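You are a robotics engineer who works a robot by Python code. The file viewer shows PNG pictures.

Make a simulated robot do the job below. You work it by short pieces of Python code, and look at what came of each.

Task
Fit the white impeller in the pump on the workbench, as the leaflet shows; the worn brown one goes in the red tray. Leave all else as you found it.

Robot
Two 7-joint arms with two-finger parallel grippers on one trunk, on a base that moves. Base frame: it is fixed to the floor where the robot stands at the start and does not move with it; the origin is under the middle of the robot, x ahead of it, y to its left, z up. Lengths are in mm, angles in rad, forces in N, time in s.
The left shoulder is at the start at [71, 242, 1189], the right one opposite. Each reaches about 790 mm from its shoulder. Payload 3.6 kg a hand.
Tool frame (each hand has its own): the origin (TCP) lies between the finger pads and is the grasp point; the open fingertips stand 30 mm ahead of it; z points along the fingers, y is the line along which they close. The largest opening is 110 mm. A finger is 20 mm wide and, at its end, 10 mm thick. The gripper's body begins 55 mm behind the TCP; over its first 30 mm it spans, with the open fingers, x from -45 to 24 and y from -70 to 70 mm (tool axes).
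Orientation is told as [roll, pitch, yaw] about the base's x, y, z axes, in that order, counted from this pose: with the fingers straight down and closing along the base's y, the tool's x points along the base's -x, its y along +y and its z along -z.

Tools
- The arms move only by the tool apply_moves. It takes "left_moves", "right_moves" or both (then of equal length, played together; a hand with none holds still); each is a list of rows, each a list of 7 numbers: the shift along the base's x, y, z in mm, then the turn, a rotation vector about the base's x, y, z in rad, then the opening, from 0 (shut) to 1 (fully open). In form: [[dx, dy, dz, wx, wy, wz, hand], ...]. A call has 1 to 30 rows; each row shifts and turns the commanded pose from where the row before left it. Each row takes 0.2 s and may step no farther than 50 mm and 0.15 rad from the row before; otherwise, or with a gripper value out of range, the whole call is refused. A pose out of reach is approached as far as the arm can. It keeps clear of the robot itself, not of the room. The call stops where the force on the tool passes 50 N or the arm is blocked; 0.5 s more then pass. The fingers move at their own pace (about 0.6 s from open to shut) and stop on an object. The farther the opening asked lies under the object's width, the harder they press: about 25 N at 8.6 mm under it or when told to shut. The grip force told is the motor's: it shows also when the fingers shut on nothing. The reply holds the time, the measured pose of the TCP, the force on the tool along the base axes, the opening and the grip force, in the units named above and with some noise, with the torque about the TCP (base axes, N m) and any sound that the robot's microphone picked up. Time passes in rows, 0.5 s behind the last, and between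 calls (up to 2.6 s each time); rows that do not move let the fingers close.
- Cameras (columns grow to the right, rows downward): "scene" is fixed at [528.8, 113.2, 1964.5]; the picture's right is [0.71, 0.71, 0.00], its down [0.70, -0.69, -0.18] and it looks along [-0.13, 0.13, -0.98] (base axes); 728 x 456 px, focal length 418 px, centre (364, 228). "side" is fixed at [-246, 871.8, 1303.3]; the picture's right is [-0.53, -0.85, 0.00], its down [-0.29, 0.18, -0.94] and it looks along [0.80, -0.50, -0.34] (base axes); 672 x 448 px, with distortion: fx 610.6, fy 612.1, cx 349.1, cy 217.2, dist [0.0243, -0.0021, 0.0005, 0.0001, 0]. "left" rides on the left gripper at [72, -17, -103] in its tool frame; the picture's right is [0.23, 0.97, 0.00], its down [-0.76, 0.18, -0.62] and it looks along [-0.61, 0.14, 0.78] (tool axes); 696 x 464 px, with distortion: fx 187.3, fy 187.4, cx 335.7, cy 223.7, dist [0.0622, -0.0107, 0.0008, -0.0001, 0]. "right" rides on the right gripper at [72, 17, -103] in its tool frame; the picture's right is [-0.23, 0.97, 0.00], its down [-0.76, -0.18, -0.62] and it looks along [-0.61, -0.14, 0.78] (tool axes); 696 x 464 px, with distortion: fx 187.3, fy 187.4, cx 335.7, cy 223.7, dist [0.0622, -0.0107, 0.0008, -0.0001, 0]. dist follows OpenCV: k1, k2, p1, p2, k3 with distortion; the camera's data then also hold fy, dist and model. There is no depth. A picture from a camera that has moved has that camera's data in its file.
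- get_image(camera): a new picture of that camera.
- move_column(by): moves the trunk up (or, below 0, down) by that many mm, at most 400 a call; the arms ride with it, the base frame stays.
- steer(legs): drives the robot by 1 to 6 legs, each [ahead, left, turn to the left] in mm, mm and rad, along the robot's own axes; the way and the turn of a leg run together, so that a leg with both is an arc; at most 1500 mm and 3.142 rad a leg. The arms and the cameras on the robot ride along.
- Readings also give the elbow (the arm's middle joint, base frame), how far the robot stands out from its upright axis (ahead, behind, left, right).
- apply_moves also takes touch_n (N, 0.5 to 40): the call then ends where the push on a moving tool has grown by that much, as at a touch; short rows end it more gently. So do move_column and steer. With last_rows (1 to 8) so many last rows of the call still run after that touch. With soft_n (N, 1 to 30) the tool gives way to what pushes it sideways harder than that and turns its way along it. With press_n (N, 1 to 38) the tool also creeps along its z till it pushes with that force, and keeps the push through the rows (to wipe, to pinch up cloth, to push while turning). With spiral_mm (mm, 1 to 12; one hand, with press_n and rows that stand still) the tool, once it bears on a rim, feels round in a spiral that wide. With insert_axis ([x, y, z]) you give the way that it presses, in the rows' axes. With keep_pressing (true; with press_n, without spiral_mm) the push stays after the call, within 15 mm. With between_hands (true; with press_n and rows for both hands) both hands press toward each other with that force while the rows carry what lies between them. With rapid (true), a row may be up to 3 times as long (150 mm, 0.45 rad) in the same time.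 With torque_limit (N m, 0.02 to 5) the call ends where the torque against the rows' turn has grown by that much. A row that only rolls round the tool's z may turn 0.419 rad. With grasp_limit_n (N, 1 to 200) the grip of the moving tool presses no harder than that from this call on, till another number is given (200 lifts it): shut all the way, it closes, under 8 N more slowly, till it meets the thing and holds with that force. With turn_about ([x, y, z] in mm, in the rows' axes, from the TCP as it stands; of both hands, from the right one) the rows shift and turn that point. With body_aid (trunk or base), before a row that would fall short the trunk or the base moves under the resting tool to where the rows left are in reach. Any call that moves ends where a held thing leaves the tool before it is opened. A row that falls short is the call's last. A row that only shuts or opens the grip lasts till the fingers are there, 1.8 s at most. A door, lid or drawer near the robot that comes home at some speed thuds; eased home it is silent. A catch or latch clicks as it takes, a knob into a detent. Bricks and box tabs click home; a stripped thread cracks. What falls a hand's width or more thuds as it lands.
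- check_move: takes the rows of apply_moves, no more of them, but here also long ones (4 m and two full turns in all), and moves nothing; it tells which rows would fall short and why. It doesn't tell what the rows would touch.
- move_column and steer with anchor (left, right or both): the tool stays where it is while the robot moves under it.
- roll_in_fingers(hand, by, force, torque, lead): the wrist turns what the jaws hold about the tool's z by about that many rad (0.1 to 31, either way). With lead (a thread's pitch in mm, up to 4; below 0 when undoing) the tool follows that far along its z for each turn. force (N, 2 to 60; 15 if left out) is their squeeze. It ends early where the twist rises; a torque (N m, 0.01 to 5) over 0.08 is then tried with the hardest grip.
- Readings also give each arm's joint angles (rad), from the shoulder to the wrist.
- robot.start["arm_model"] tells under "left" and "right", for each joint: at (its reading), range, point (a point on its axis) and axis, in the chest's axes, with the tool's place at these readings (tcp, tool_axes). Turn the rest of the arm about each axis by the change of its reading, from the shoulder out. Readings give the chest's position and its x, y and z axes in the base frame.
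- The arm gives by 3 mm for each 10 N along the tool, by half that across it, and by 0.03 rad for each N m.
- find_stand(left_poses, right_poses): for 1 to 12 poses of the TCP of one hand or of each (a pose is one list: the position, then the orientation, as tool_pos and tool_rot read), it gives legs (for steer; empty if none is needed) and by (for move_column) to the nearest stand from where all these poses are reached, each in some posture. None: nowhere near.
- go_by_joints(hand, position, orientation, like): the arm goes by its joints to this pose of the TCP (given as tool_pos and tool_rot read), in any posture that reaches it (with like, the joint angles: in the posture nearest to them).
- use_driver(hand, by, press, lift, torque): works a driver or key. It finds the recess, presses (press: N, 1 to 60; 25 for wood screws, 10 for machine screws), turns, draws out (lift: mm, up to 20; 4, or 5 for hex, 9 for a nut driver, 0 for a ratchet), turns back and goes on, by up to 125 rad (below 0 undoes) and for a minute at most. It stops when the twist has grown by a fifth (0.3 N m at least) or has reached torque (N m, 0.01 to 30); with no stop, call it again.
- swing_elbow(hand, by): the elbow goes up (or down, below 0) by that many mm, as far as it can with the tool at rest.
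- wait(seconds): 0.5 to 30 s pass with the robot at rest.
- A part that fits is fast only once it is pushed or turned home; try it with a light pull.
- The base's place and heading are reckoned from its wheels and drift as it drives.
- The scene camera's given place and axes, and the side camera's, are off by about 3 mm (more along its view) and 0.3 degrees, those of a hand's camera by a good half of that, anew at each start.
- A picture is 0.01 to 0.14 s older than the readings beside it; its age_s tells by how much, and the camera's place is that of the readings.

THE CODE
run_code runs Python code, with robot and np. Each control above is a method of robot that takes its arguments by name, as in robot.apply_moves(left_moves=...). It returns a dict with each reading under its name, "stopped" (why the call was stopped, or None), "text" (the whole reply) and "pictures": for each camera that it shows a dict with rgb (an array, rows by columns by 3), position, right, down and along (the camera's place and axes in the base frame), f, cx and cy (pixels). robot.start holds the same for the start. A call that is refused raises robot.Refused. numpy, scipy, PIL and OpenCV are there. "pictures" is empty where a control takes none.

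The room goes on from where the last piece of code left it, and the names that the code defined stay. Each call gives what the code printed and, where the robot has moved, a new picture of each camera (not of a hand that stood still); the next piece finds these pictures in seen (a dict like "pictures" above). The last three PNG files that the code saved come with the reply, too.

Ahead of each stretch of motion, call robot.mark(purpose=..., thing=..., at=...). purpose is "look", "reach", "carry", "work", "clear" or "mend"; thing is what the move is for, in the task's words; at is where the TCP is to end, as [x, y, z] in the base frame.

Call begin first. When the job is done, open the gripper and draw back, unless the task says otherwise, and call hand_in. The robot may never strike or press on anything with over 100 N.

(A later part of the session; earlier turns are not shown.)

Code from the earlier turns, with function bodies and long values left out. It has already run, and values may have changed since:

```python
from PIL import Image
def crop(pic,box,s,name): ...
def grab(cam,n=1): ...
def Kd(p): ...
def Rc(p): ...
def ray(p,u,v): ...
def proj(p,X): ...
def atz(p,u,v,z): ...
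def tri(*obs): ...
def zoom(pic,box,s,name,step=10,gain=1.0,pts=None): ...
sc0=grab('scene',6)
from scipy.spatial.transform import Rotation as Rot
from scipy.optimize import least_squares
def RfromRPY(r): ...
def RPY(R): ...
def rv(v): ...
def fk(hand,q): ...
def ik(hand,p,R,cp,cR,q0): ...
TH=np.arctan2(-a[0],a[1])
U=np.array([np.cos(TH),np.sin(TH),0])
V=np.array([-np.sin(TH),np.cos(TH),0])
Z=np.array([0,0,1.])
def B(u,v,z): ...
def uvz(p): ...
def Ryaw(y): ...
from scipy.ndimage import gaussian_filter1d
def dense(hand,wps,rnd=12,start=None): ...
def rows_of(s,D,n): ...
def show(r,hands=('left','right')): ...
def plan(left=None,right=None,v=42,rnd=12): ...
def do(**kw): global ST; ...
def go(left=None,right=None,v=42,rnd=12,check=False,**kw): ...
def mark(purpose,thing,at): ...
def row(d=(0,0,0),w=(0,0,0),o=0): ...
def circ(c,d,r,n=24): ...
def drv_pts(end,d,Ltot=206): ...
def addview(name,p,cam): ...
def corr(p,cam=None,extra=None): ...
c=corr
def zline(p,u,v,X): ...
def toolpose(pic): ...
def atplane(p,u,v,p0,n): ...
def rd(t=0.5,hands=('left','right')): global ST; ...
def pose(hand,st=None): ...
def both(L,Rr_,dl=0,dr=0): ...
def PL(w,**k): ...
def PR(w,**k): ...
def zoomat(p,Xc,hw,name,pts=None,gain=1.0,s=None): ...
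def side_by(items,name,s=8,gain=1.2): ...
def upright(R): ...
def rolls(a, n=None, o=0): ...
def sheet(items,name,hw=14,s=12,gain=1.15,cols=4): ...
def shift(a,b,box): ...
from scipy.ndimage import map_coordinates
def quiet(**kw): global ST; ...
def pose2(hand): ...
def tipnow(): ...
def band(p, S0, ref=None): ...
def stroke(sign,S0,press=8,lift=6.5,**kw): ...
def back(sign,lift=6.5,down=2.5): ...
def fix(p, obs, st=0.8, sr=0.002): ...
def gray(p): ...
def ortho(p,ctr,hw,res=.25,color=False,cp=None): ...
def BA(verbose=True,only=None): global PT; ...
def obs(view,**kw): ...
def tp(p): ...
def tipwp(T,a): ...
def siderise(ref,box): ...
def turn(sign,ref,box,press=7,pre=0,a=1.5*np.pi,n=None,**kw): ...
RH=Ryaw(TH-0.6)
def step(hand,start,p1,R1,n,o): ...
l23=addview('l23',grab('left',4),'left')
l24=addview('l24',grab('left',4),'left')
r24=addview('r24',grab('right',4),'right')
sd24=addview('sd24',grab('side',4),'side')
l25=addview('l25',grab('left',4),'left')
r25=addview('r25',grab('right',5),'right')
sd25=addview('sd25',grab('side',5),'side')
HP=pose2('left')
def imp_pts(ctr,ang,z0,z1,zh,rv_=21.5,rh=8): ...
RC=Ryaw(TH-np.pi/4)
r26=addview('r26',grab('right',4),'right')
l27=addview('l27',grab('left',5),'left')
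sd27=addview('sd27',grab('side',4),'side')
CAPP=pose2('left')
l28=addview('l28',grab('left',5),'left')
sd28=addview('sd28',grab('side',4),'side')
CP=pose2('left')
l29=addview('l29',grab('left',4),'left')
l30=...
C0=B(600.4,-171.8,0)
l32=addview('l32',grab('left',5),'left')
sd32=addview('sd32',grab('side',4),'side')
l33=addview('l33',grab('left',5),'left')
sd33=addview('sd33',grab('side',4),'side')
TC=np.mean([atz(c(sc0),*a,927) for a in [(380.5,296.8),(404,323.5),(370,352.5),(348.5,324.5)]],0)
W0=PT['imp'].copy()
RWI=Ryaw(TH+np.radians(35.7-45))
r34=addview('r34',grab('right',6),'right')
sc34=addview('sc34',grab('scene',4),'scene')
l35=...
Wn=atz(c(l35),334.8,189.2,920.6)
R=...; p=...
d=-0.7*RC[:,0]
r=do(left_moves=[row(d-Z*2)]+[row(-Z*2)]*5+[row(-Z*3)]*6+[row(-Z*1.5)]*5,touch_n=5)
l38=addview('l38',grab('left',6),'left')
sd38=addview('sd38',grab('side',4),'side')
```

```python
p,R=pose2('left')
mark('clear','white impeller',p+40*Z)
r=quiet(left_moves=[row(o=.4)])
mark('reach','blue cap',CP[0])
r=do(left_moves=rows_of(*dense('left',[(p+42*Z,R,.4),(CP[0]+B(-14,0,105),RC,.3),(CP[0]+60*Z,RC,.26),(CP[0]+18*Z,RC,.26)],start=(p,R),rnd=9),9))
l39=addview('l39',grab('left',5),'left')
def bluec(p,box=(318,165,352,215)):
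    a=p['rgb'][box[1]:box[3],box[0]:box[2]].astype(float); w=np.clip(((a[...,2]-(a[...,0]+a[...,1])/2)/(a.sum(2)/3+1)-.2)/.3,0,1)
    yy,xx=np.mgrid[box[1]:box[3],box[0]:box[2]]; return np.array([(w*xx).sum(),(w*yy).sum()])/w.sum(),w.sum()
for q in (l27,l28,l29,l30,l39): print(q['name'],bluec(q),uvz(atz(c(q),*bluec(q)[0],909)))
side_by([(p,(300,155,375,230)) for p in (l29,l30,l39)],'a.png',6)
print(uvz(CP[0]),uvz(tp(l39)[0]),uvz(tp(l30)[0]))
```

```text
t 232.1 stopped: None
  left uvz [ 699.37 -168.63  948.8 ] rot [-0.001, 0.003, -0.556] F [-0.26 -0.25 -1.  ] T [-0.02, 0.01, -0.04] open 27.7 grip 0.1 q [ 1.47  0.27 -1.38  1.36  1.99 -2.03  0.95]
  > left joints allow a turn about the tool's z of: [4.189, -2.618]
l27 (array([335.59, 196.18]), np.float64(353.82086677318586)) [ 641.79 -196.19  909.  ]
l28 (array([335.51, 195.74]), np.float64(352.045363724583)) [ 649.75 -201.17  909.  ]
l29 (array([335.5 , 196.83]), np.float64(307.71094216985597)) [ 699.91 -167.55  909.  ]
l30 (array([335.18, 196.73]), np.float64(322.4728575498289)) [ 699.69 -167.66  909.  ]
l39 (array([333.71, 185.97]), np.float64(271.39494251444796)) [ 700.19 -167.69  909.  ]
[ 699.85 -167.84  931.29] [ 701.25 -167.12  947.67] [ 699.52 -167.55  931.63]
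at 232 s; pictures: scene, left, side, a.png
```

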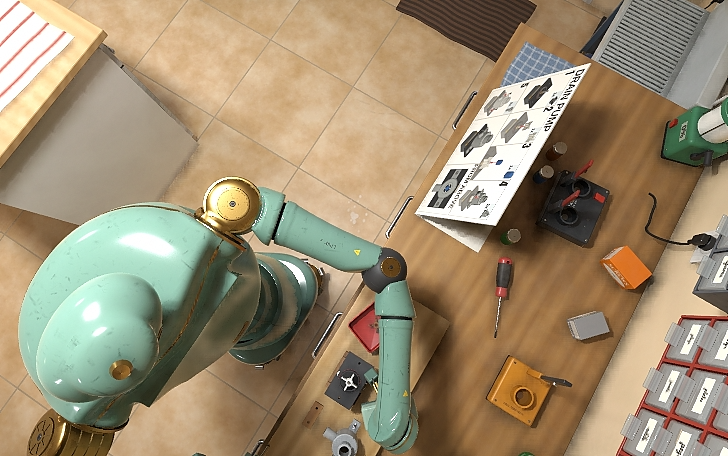

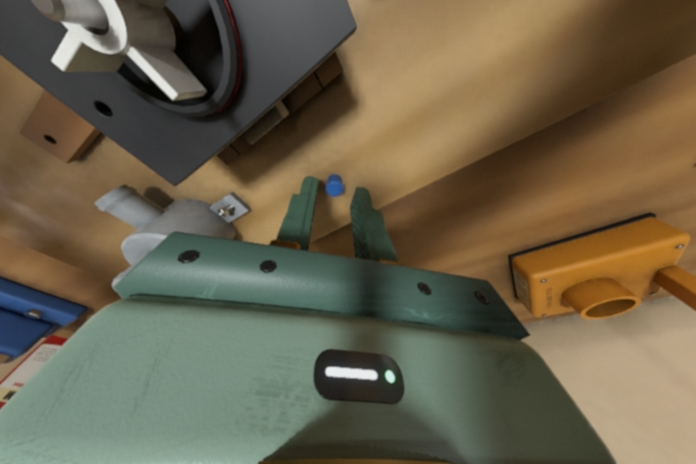

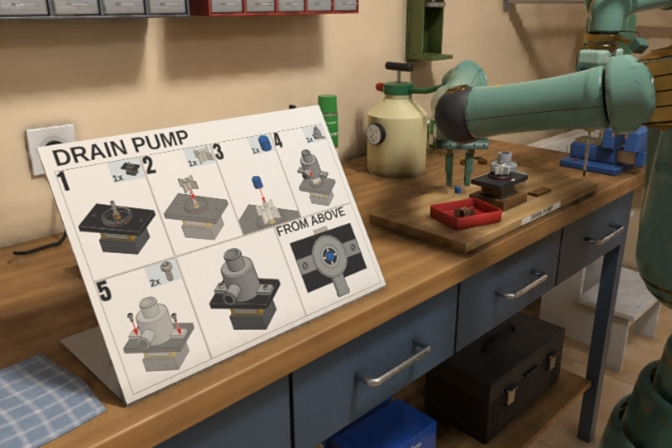

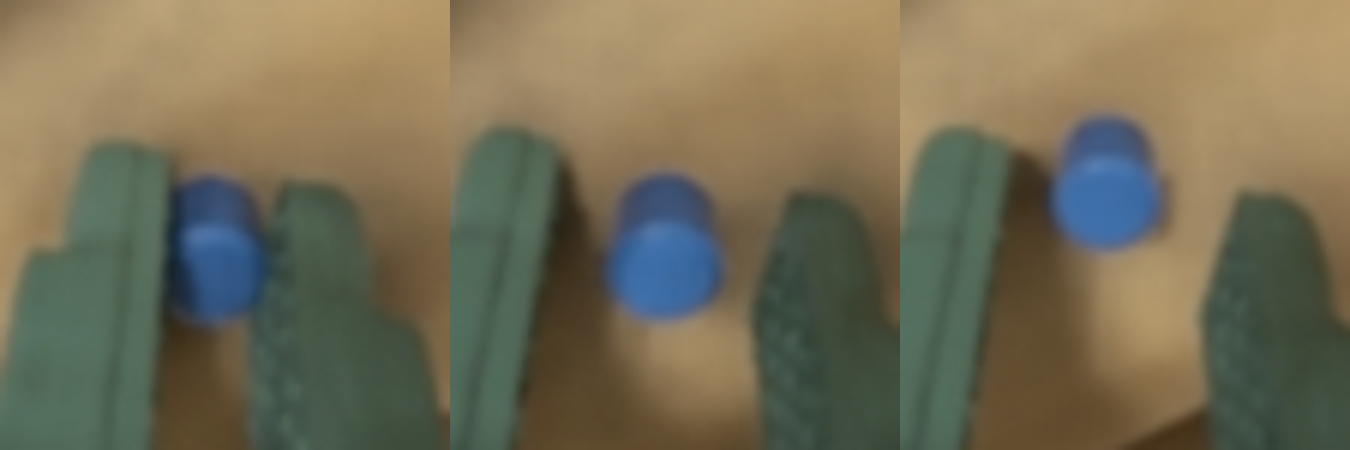

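```python
d=B(-1.2,-0.5,932.4-948.4)
r=do(left_moves=[row(d/2,o=.26),row(d/2,o=.26),row(o=.26),row(o=0),row(o=0)])
l40=addview('l40',grab('left',4),'left');print(bluec(l40))
if 11<r['left_opening']<15:
    p,R=pose2('left')
    mark('carry','blue cap',C0+1013*Z)
    r=do(left_moves=rows_of(*dense('left',[(p+50*Z,R),(p+B(-15,0,110),RC),(C0+B(6,0,1044),RC),(C0+1029*Z,RC)],start=(p,R),rnd=9),10)+[row()])
    l41=addview('l41',grab('left',6),'left');sd41=addview('sd41',grab('side',4),'side');print(bluec(l41))
    side_by([(p,(290,130,385,230)) for p in (l28,l41)],'a.png',7)
    side_by([(p,(475,135,525,185)) for p in (sd28,sd41)],'b.png',11,gain=1.5)
    for q in (l28,l33): print(shift(q,l41,(305,132,365,152)),shift(q,l41,(366,134,388,154)),shift(q,l41,(222,165,268,200)))
```

```text
t 233.6 stopped: None
  left uvz [ 698.69 -167.14  933.9 ] rot [-0.001, 0.003, -0.556] F [ 0.03 -0.31  0.  ] T [0.06, 0.01, 0.0] open 13.0 grip 24.7 q [ 1.44  0.26 -1.38  1.36  1.95 -2.    0.94]
  > left_mean force: [-0.1, -0.07, 0.09]
  > right_mean force: [0.23, 0.06, -0.75]
  > left joints allow a turn about the tool's z of: [4.189, -2.618]
(array([335.37, 196.43]), np.float64(310.01809936067343))
t 236.0 stopped: None
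  left uvz [ 599.88 -172.83 1027.2 ] rot [0.001, -0.001, -0.553] F [-0.17  0.14  0.5 ] T [0.0, -0.04, -0.01] open 13.0 grip 24.6 q [ 1.67  0.39 -1.44  1.84  2.28 -2.09  1.37]
  > left joints allow a turn about the tool's z of: [4.887, -2.618]
(array([335.46, 195.57]), np.float64(336.43863620221833))
[0.71 2.38] [0.53 2.09] [0.54 1.16]
[1.51 1.49] [2.14 1.61] [0.34 0.45]
at 236 s; pictures: scene, left, side, a.png, b.png
```

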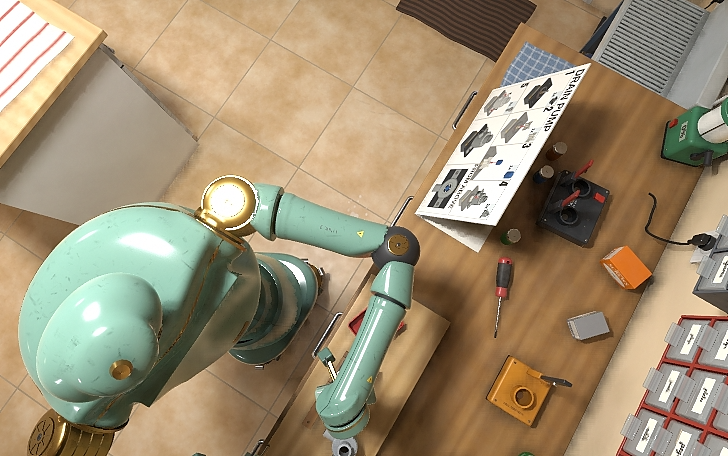

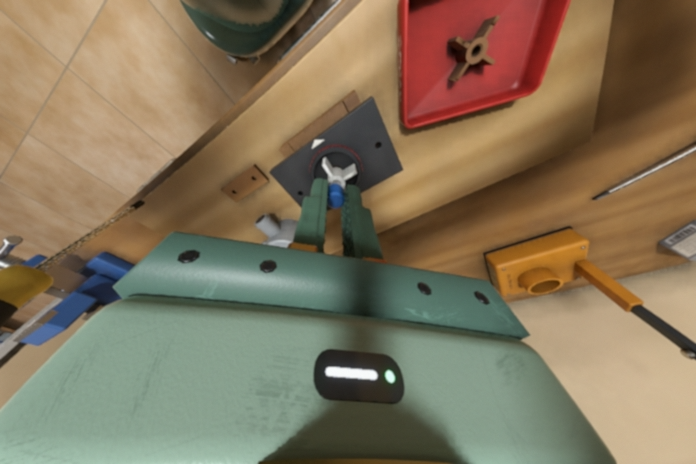

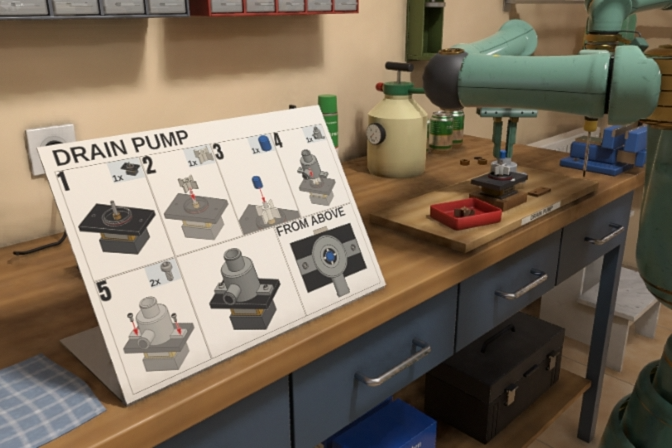

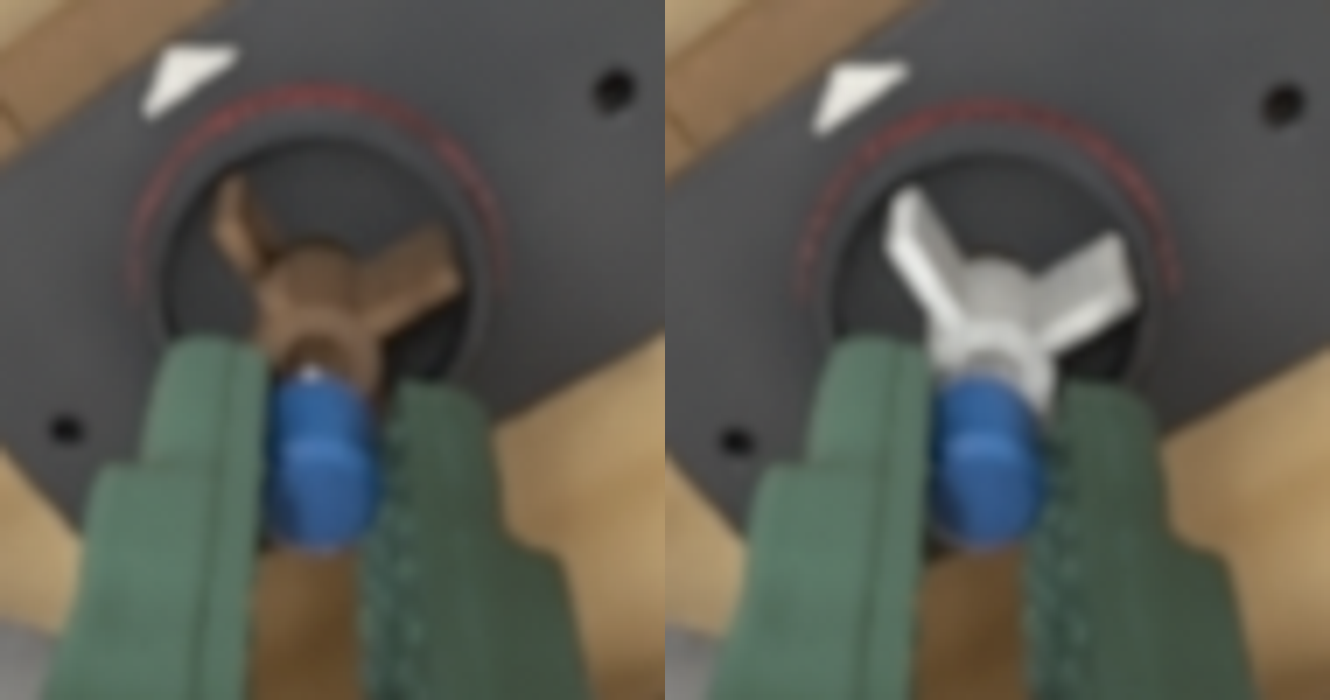

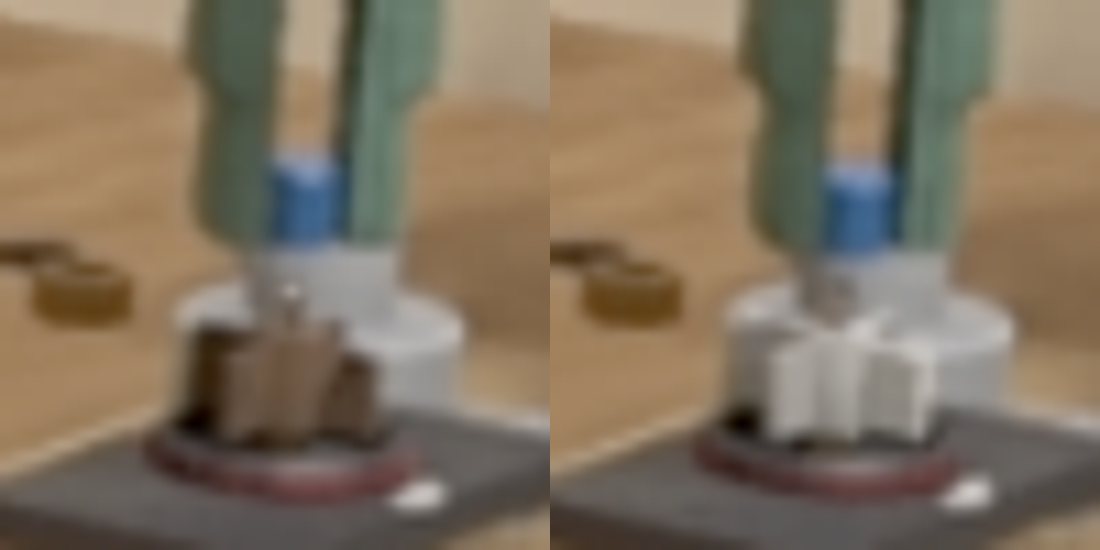

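```python
d=-1.5*RC[:,0]+0.75*RC[:,1]
mark('work','blue cap',C0+1013*Z)
r=do(left_moves=[row(d-Z*1.5)]+[row(-Z*1.5)]*13,touch_n=16)
l42=addview('l42',grab('left',6),'left');sd42=addview('sd42',grab('side',6),'side');print(bluec(l42),pose2('left')[0][2],CAPP[0][2])
side_by([(p,(290,130,385,230)) for p in (l27,l42)],'a.png',7)
side_by([(p,(475,135,525,185)) for p in (sd27,sd42)],'b.png',11,gain=1.5)
print(shift(l27,l42,(305,135,365,158)),[bluec(q,(494,150,509,170)) for q in (sd25,sd27,sd42)])
```

```text
t 239.6 stopped: stopped in row 14 (left hand): the force on the tool changed by as much as was asked; the commanded pose now lies on the row's line, as far along as the tool got
  left uvz [ 601.38 -172.57 1013.2 ] rot [0.003, -0.003, -0.556] F [-0.48  1.45  1.7 ] T [0.01, 0.02, -0.02] open 13.0 grip 24.4 q [ 1.64  0.39 -1.45  1.83  2.23 -2.08  1.35]
  > left joints allow a turn about the tool's z of: [4.887, -2.618]
  > heard: snap
  > stopped in row 14 (left hand): the force on the tool changed by as much as was asked; the commanded pose now lies on the row's line, as far along as the tool got
(array([335.52, 196.05]), np.float64(343.25155538371297)) 1013.736654553706 1012.8906975386055
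[-0.17 -0.27] [(array([501.14, 160.72]), np.float64(49.051302829360466)), (array([501.87, 160.86]), np.float64(49.57226234016261)), (array([501.44, 160.72]), np.float64(43.54693566031858))]
at 240 s; pictures: scene, left, side, a.png, b.png
```

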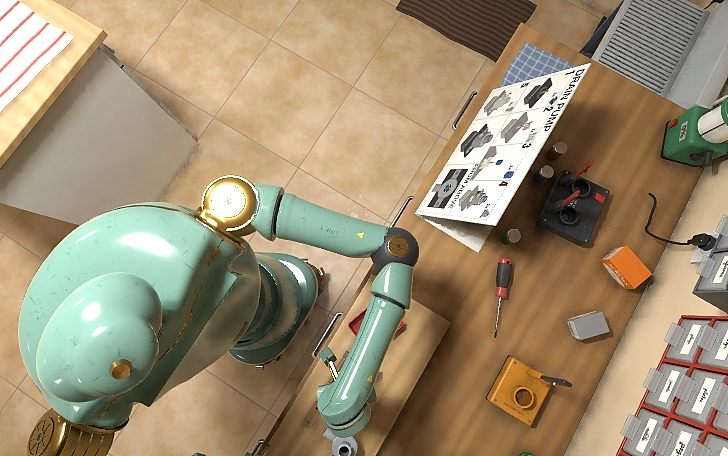

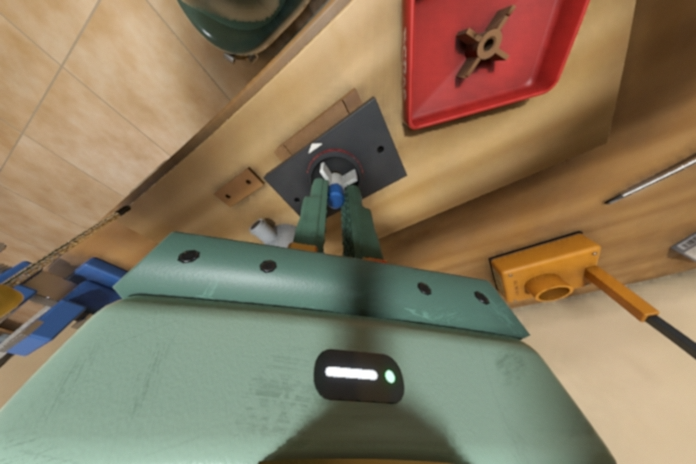

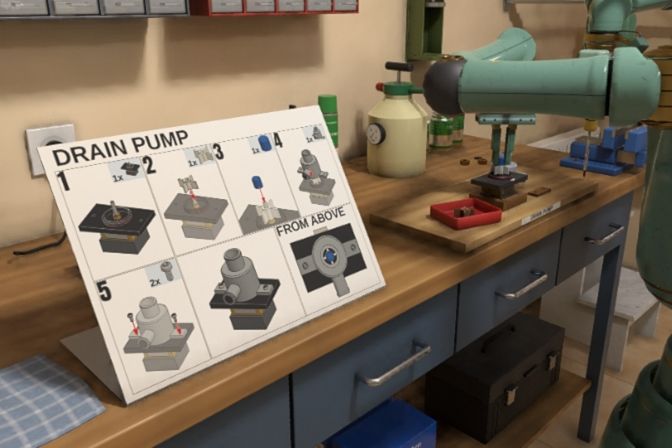

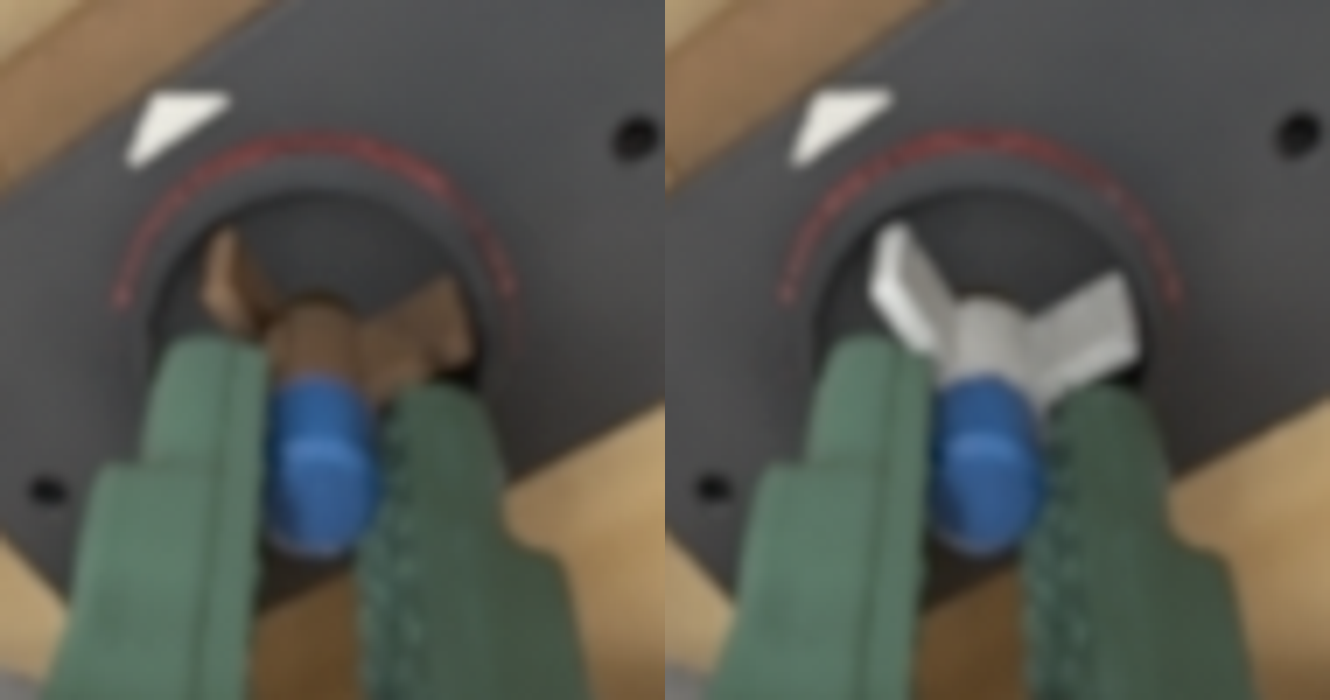

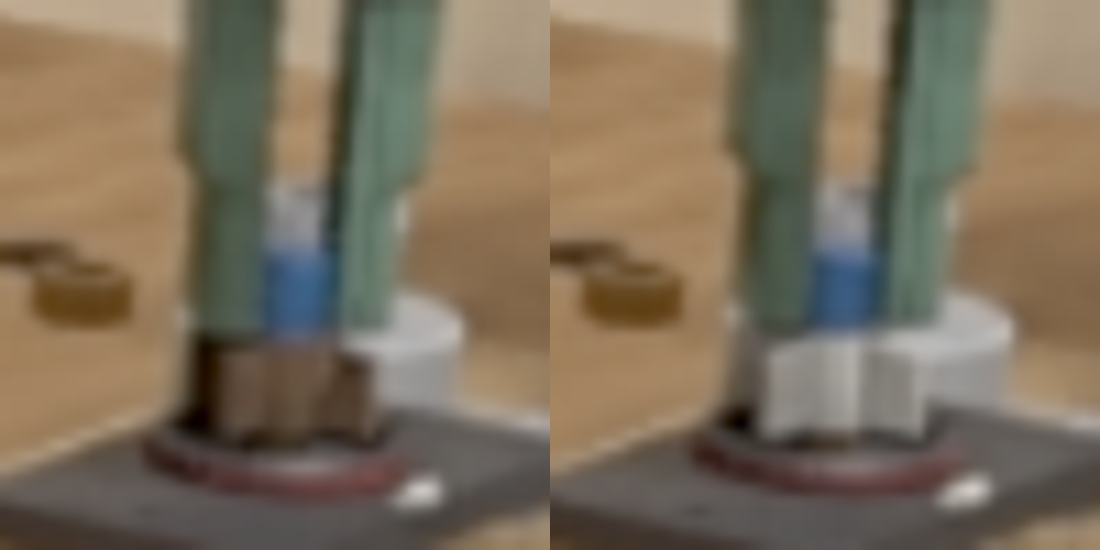

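```python
r=do(left_moves=[row(Z*.7),row(Z*.7),row(),row(),row()])
```

```text
t 240.6 stopped: None
  left uvz [ 601.39 -172.98 1013.3 ] rot [0.002, 0.0, -0.552] F [-0.08  1.87 -4.4 ] T [0.01, -0.06, 0.03] open 13.0 grip 25.0 q [ 1.64  0.39 -1.45  1.83  2.23 -2.08  1.35]
  > left_mean force: [0.15, 0.7, -4.06]
  > right_mean force: [-0.09, 0.0, -0.99]
  > left joints allow a turn about the tool's z of: [4.887, -2.618]
at 241 s; pictures: scene, side
```

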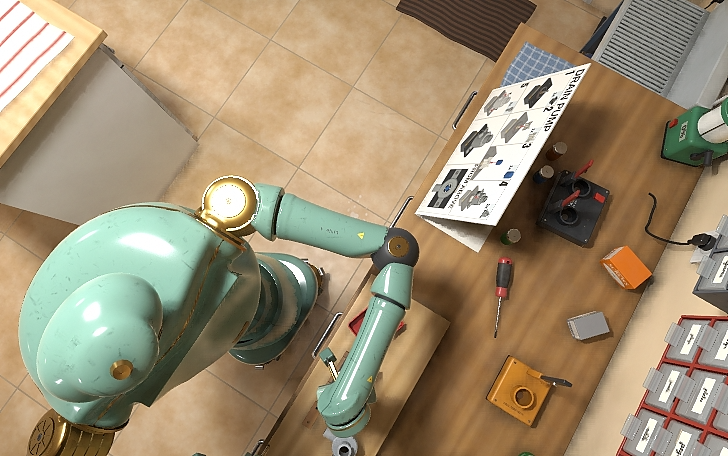

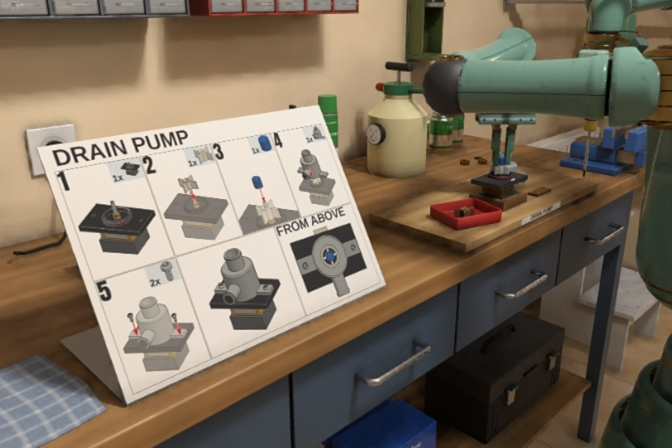

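```python
p,R=pose2('left')
mark('clear','blue cap',p+35*Z)
r=quiet(left_moves=[row(o=.3)])
p=p+1.2*Z
mark('reach','pump housing',HP[0])
r=do(left_moves=rows_of(*dense('left',[(p+35*Z,R,.45),(HP[0]+98*Z,HP[1],.68),(HP[0]+22*Z,HP[1],.68)],start=(p,R),rnd=10),9))
l43=addview('l43',grab('left',5),'left');r43=addview('r43',grab('right',4),'right')
# features of the housing, from the picture at set-down
hp,hR=tp(l25)
def edgefit(p,ctr,rad,sign=1):
    # centre of the inlet's dark bore
    g=gray(p);t=np.linspace(0,2*np.pi,40,endpoint=False);rr=np.arange(rad-4,rad+4,.1);cp=c(p)
    for it in range(2):
        E=[]
        for a in t:
            dd=np.cos(a)*U+np.sin(a)*V;uv=proj(cp,ctr+np.outer(rr,dd));pr_=map_coordinates(g,[uv[:,1],uv[:,0]],order=1)
            E.append(ctr+dd*rr[np.argmax(sign*gaussian_filter1d(pr_,6,order=1))])
        E=np.array(E);s=least_squares(lambda x:np.hypot(E[:,0]-x[0],E[:,1]-x[1])-x[2],[ctr[0],ctr[1],rad],loss='soft_l1',f_scale=.2);ctr=np.r_[s.x[:2],ctr[2]]
    return ctr,s.x[2]
a,ra=edgefit(l25,hp+25*Z,11.5);print('ref',hR.T@(a-hp),ra)
p3,R3=tp(l23);a3,ra=edgefit(l23,p3+25*Z,11.5);print('ref on pump',R3.T@(a3-p3),ra)
p,R=tp(l43);z_=pose2('left')[0][2]
b,rb=edgefit(l43,np.r_[p[:2],p[2]+25-(z_-HP[0][2])],11.5);print('now',R.T@(b-p),rb,uvz(p),z_,HP[0][2])
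dH=(b-p)-(a-hp);print(uvz(dH))
```

```text
t 244.3 stopped: None
  left uvz [ 675.41 -293.56  972.4 ] rot [0.005, -0.001, -0.376] F [-0.34  0.29  0.2 ] T [-0.01, -0.02, -0.02] open 74.6 grip 0.0 q [ 1.59 -0.08 -1.48  1.12  2.05 -1.97  1.23]
  > left joints allow a turn about the tool's z of: [4.538, -2.269]
ref [  0.77  -1.01 -25.01] 11.46811848511586
ref on pump [  0.64  -0.92 -25.  ] 11.405171488408214
now [ 1.2   1.11 -3.21] 10.036523178152542 [ 673.78 -294.23  971.45] 971.9240565701318 950.1395892735654
[  0.92   2.03 -21.78]
at 244 s; pictures: scene, left, side
```

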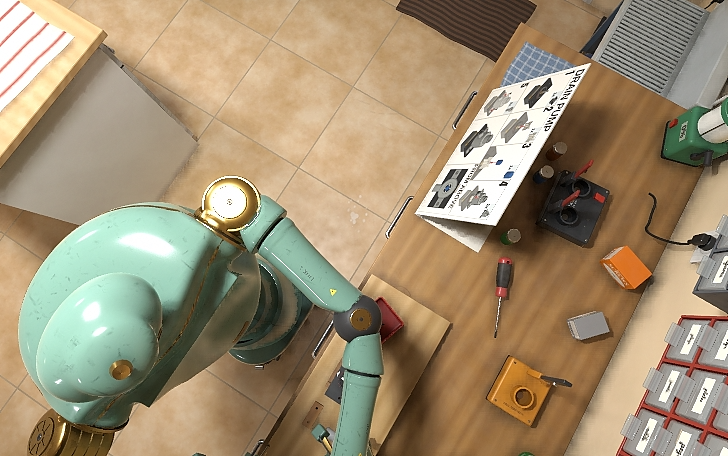

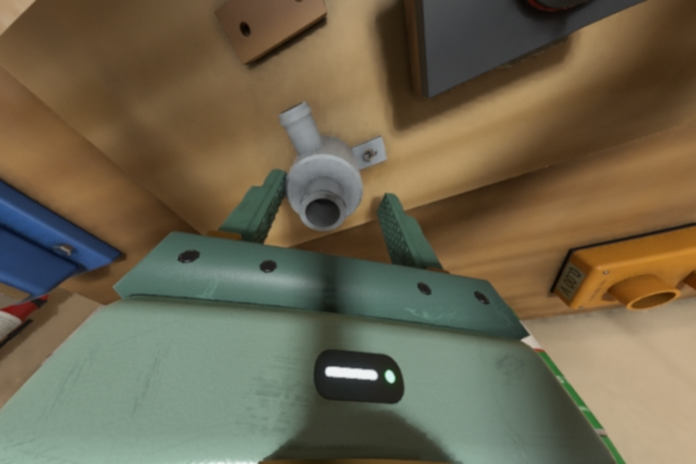

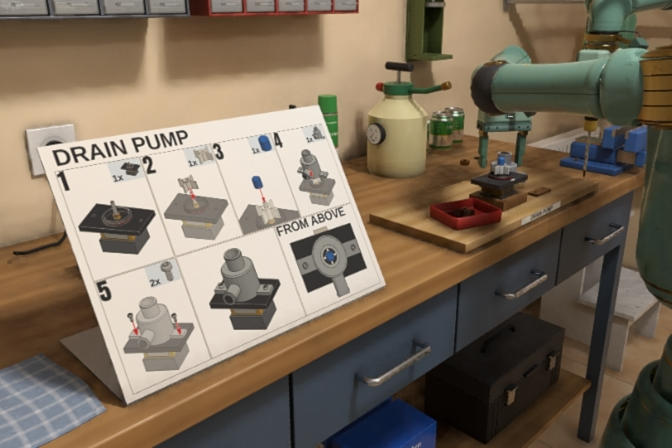

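```python
side_by([(q,(370,175,445,245)) for q in (r25,r26,r34,r43)],'a.png',5,gain=1.3)
b0=atz(c(l43),323,212,p[2]+3.2);b,rb=edgefit(l43,b0,11.5);print('now',R.T@(b-p),rb);dH=(b-p)-(a-hp);print(uvz(dH))
o1=ortho(l25,a-67*Z,62,.25,True);o2=ortho(l43,b-67*Z,62,.25,True);o3=ortho(l23,a3-67*Z,62,.25,True)
Image.fromarray(np.hstack([o3,o1,o2])).save('b.png')
side_by([(sc34,(315,410,375,456))],'c.png',10)
```

```text
now [ 0.9  -8.79 -3.25] 11.199601347446556
[ -4.47  -6.27 -21.8 ]
at 244 s; pictures: a.png, b.png, c.png
```

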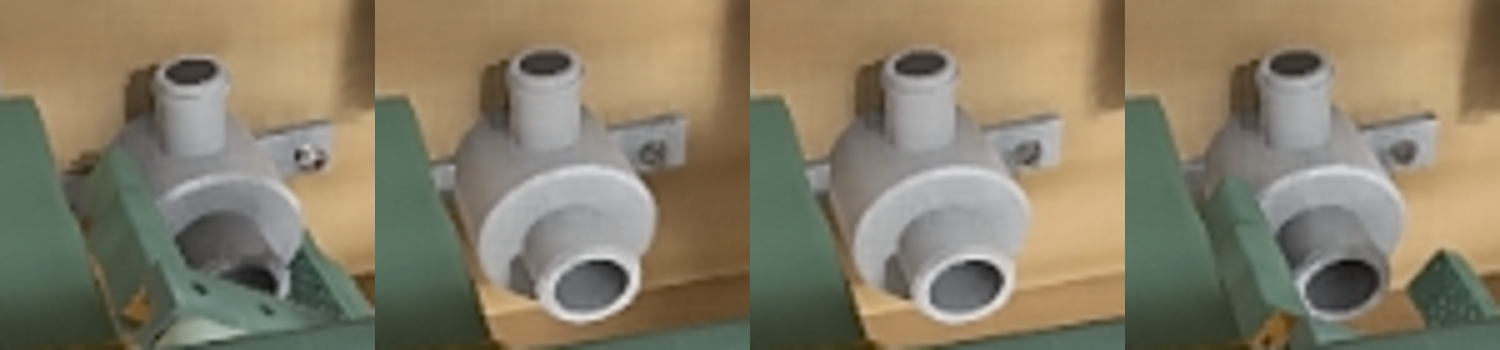

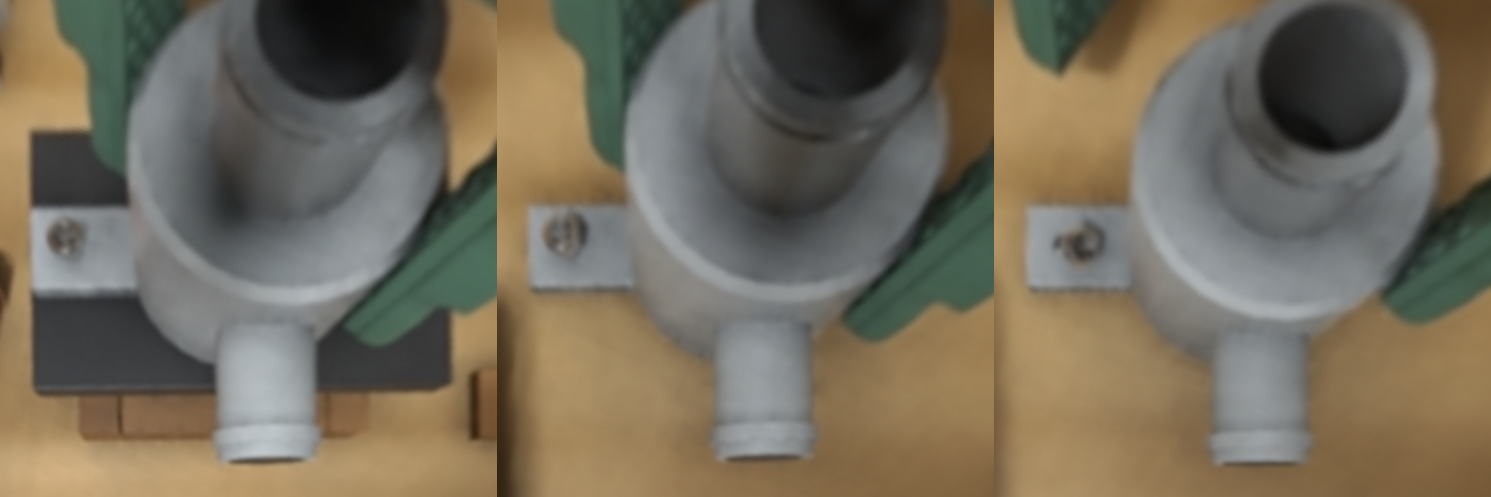

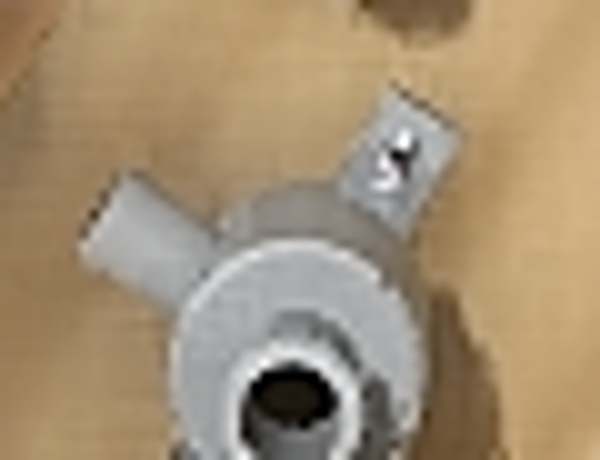

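```python
dxy=np.r_[dH[:2],0]
r=do(left_moves=[row(dxy*.8-Z*6,o=.68),row(dxy*.2-Z*15.3,o=.68),row(o=.68),row(o=0),row(o=0)])
l44=addview('l44',grab('left',4),'left')
p,R=pose2('left')
mark('carry','pump housing',C0+1005*Z)
r=do(left_moves=[row(Z*4),row(Z*8),row(Z*14)])
l45=addview('l45',grab('left',5),'left');r45=addview('r45',grab('right',4),'right')
side_by([(q,(270,100,420,260)) for q in (l24,l44,l45)],'a.png',3)
zoom(r45,(365,175,455,245),10,'b.png',gain=1.3)
```

```text
t 246.4 stopped: None
  left uvz [ 671.2 -301.   949.5] rot [0.004, -0.001, -0.368] F [-0.66  0.67  0.1 ] T [0.01, -0.03, -0.01] open 57.3 grip 24.6 q [ 1.54 -0.1  -1.49  1.11  2.   -1.93  1.22]
  > left_mean force: [0.14, -0.22, -0.08]
  > right_mean force: [0.12, 0.0, -0.95]
  > left joints allow a turn about the tool's z of: [4.363, -2.269]
t 247.5 stopped: None
  left uvz [ 669.69 -300.44  975.7 ] rot [0.004, -0.002, -0.365] F [-0.05  0.22  0.  ] T [0.0, -0.05, 0.03] open 57.3 grip 24.8 q [ 1.6  -0.09 -1.48  1.13  2.07 -1.97  1.26]
  > left joints allow a turn about the tool's z of: [4.538, -2.269]
at 248 s; pictures: scene, left, side, a.png, b.png
```

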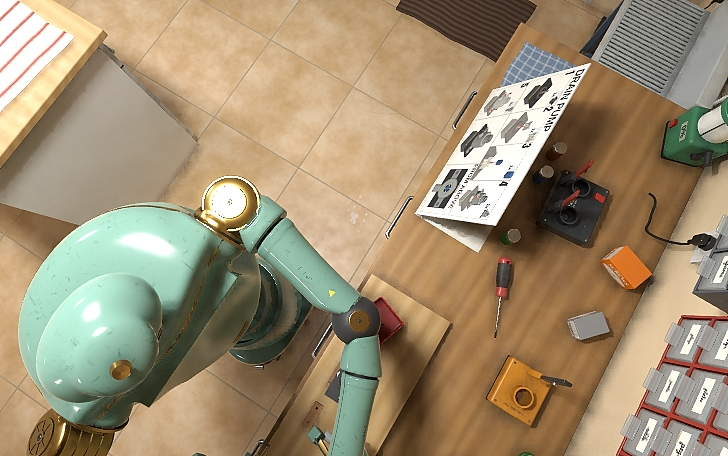

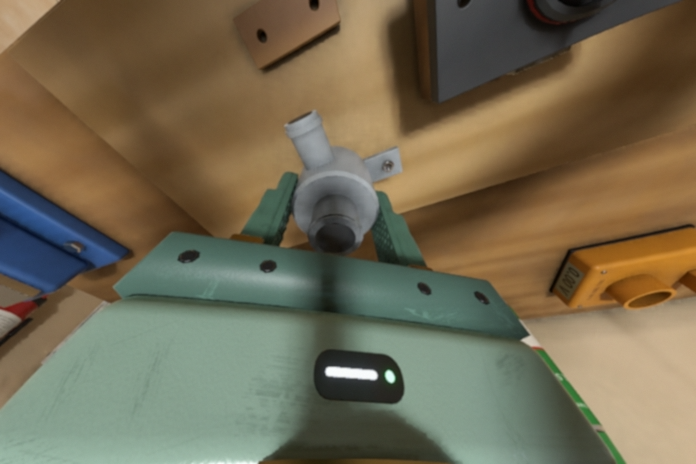

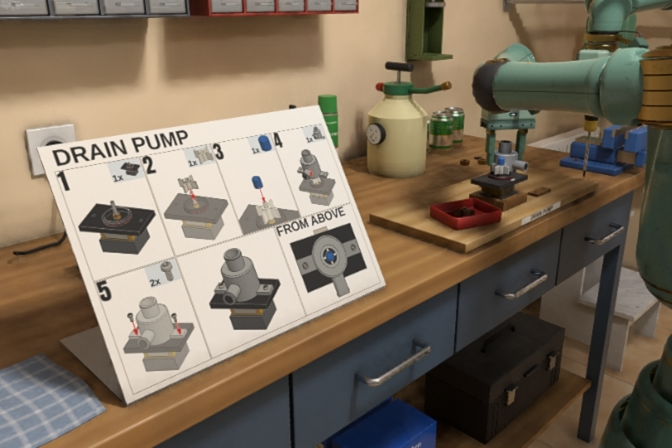

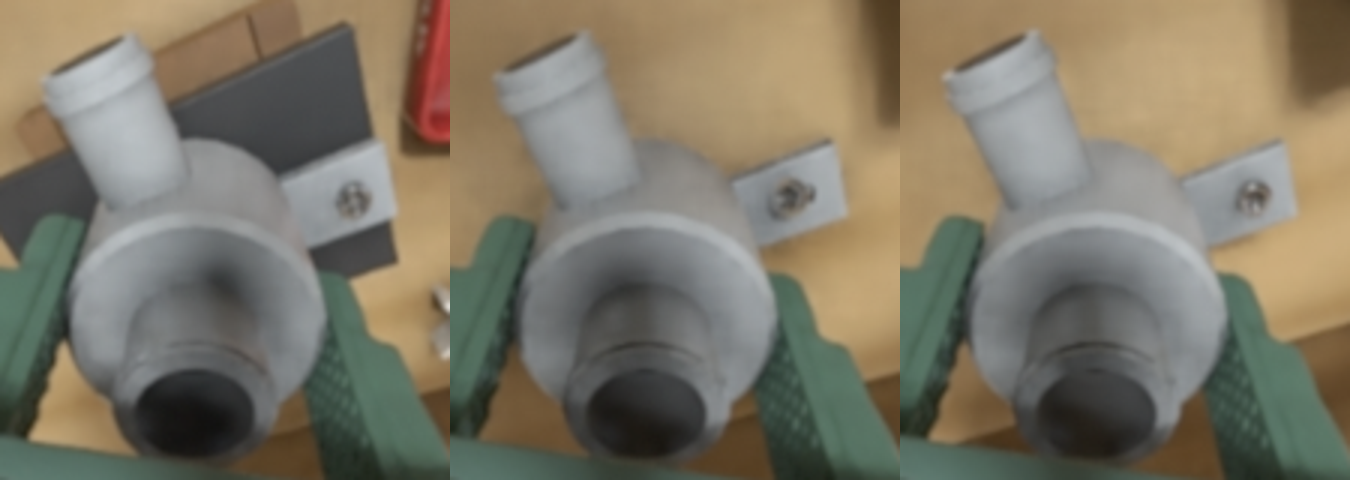

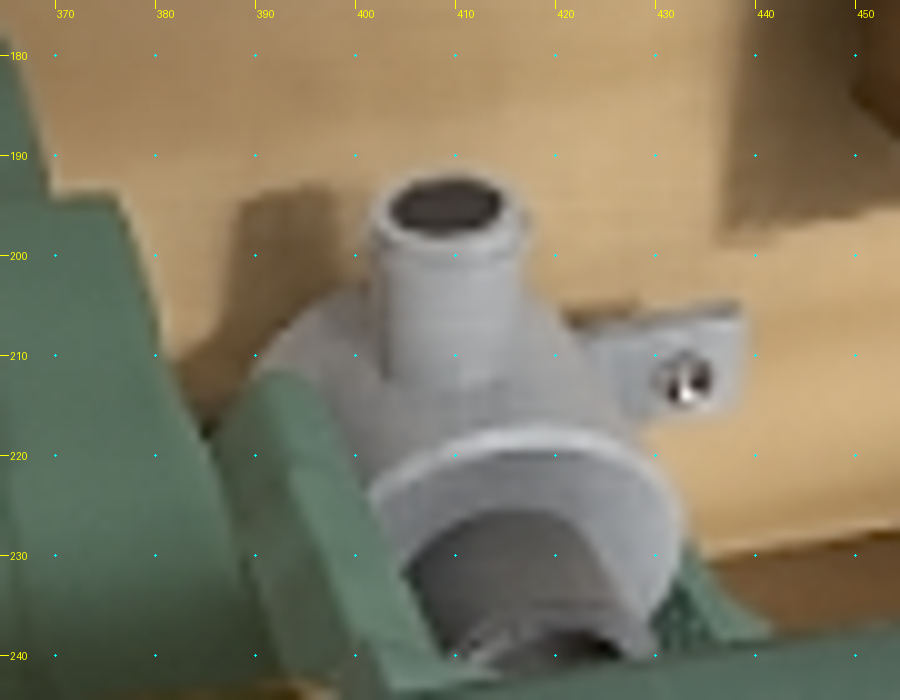

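```python
p,R=pose2('left')
rows=rows_of(*dense('left',[(p+B(0,0,85),R),(C0+B(8,-14,1072),RH),(C0+1062*Z,RH),(C0+1046*Z,RH)],start=(p,R),rnd=7),10)
r=do(left_moves=rows+[row(-Z*12),row(-Z*11),row(-Z*7.5),row()])
l46=addview('l46',grab('left',6),'left');r46=addview('r46',grab('right',5),'right');sd46=addview('sd46',grab('side',5),'side')
side_by([(q,(260,100,420,260)) for q in (l24,l46)],'a.png',4)
side_by([(q,(450,130,540,215)) for q in (r24,r46)],'c.png',7,gain=1.4)
def relpose(ref,cur,patches):
    # motion of the hand from view ref to view cur, from patches of the still scene
    X=[];uv=[]
    for k,hw in patches:
        P_=PT[k] if isinstance(k,str) else k; q=proj(c(ref),P_)[0];u,v=q.round().astype(int)
        X.append(P_);uv.append(q+shift(ref,cur,(u-hw,v-hw,u+hw,v+hw)))
    e=fix(cur,[(x,*q) for x,q in zip(X,uv)],st=1.2,sr=.002)
    a,Ra=tp(ref);b,Rb=tp(cur);return b-a,Rot.from_matrix(Rb@Ra.T).as_rotvec(),e
tc=[atz(c(l24),410,148,925),atz(c(l24),525,138,925)]
dp,dw,e=relpose(l24,l46,[('h1',9),('h2',9),('pFR',10),('pFL',12),('pBL',7),(tc[0],12),(tc[1],12)]);print('hand',uvz(dp),uvz(dw)*1000,e)
print('in hand: outlet',shift(l24,l46,(281,108,322,140)),'inlet',shift(l24,l46,(312,218,358,250)))
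print('side',shift(sd24,sd46,(480,118,525,150)))
print('right cam: plate',shift(r24,r46,(452,130,480,160)),'ear',shift(r24,r46,(470,169,492,190)))
```

```text
t 250.5 stopped: None
  left uvz [ 601.43 -170.63 1014.8 ] rot [0.001, 0.0, -0.378] F [-1.08 -0.67 -0.3 ] T [0.0, 0.01, 0.0] open 57.3 grip 25.3 q [ 1.67  0.4  -1.47  1.84  2.24 -2.04  1.51]
  > left joints allow a turn about the tool's z of: [5.061, -2.443]
hand [-1.06  1.87  2.5 ] [-5.28 -7.11 -6.91] 0.8451602901793224
in hand: outlet [ 0.61 -0.57] inlet [0.57 0.34]
side [ 0.06 -0.95]
right cam: plate [-0.14  0.18] ear [ 2.44 -0.48]
at 250 s; pictures: scene, left, side, a.png, c.png
```

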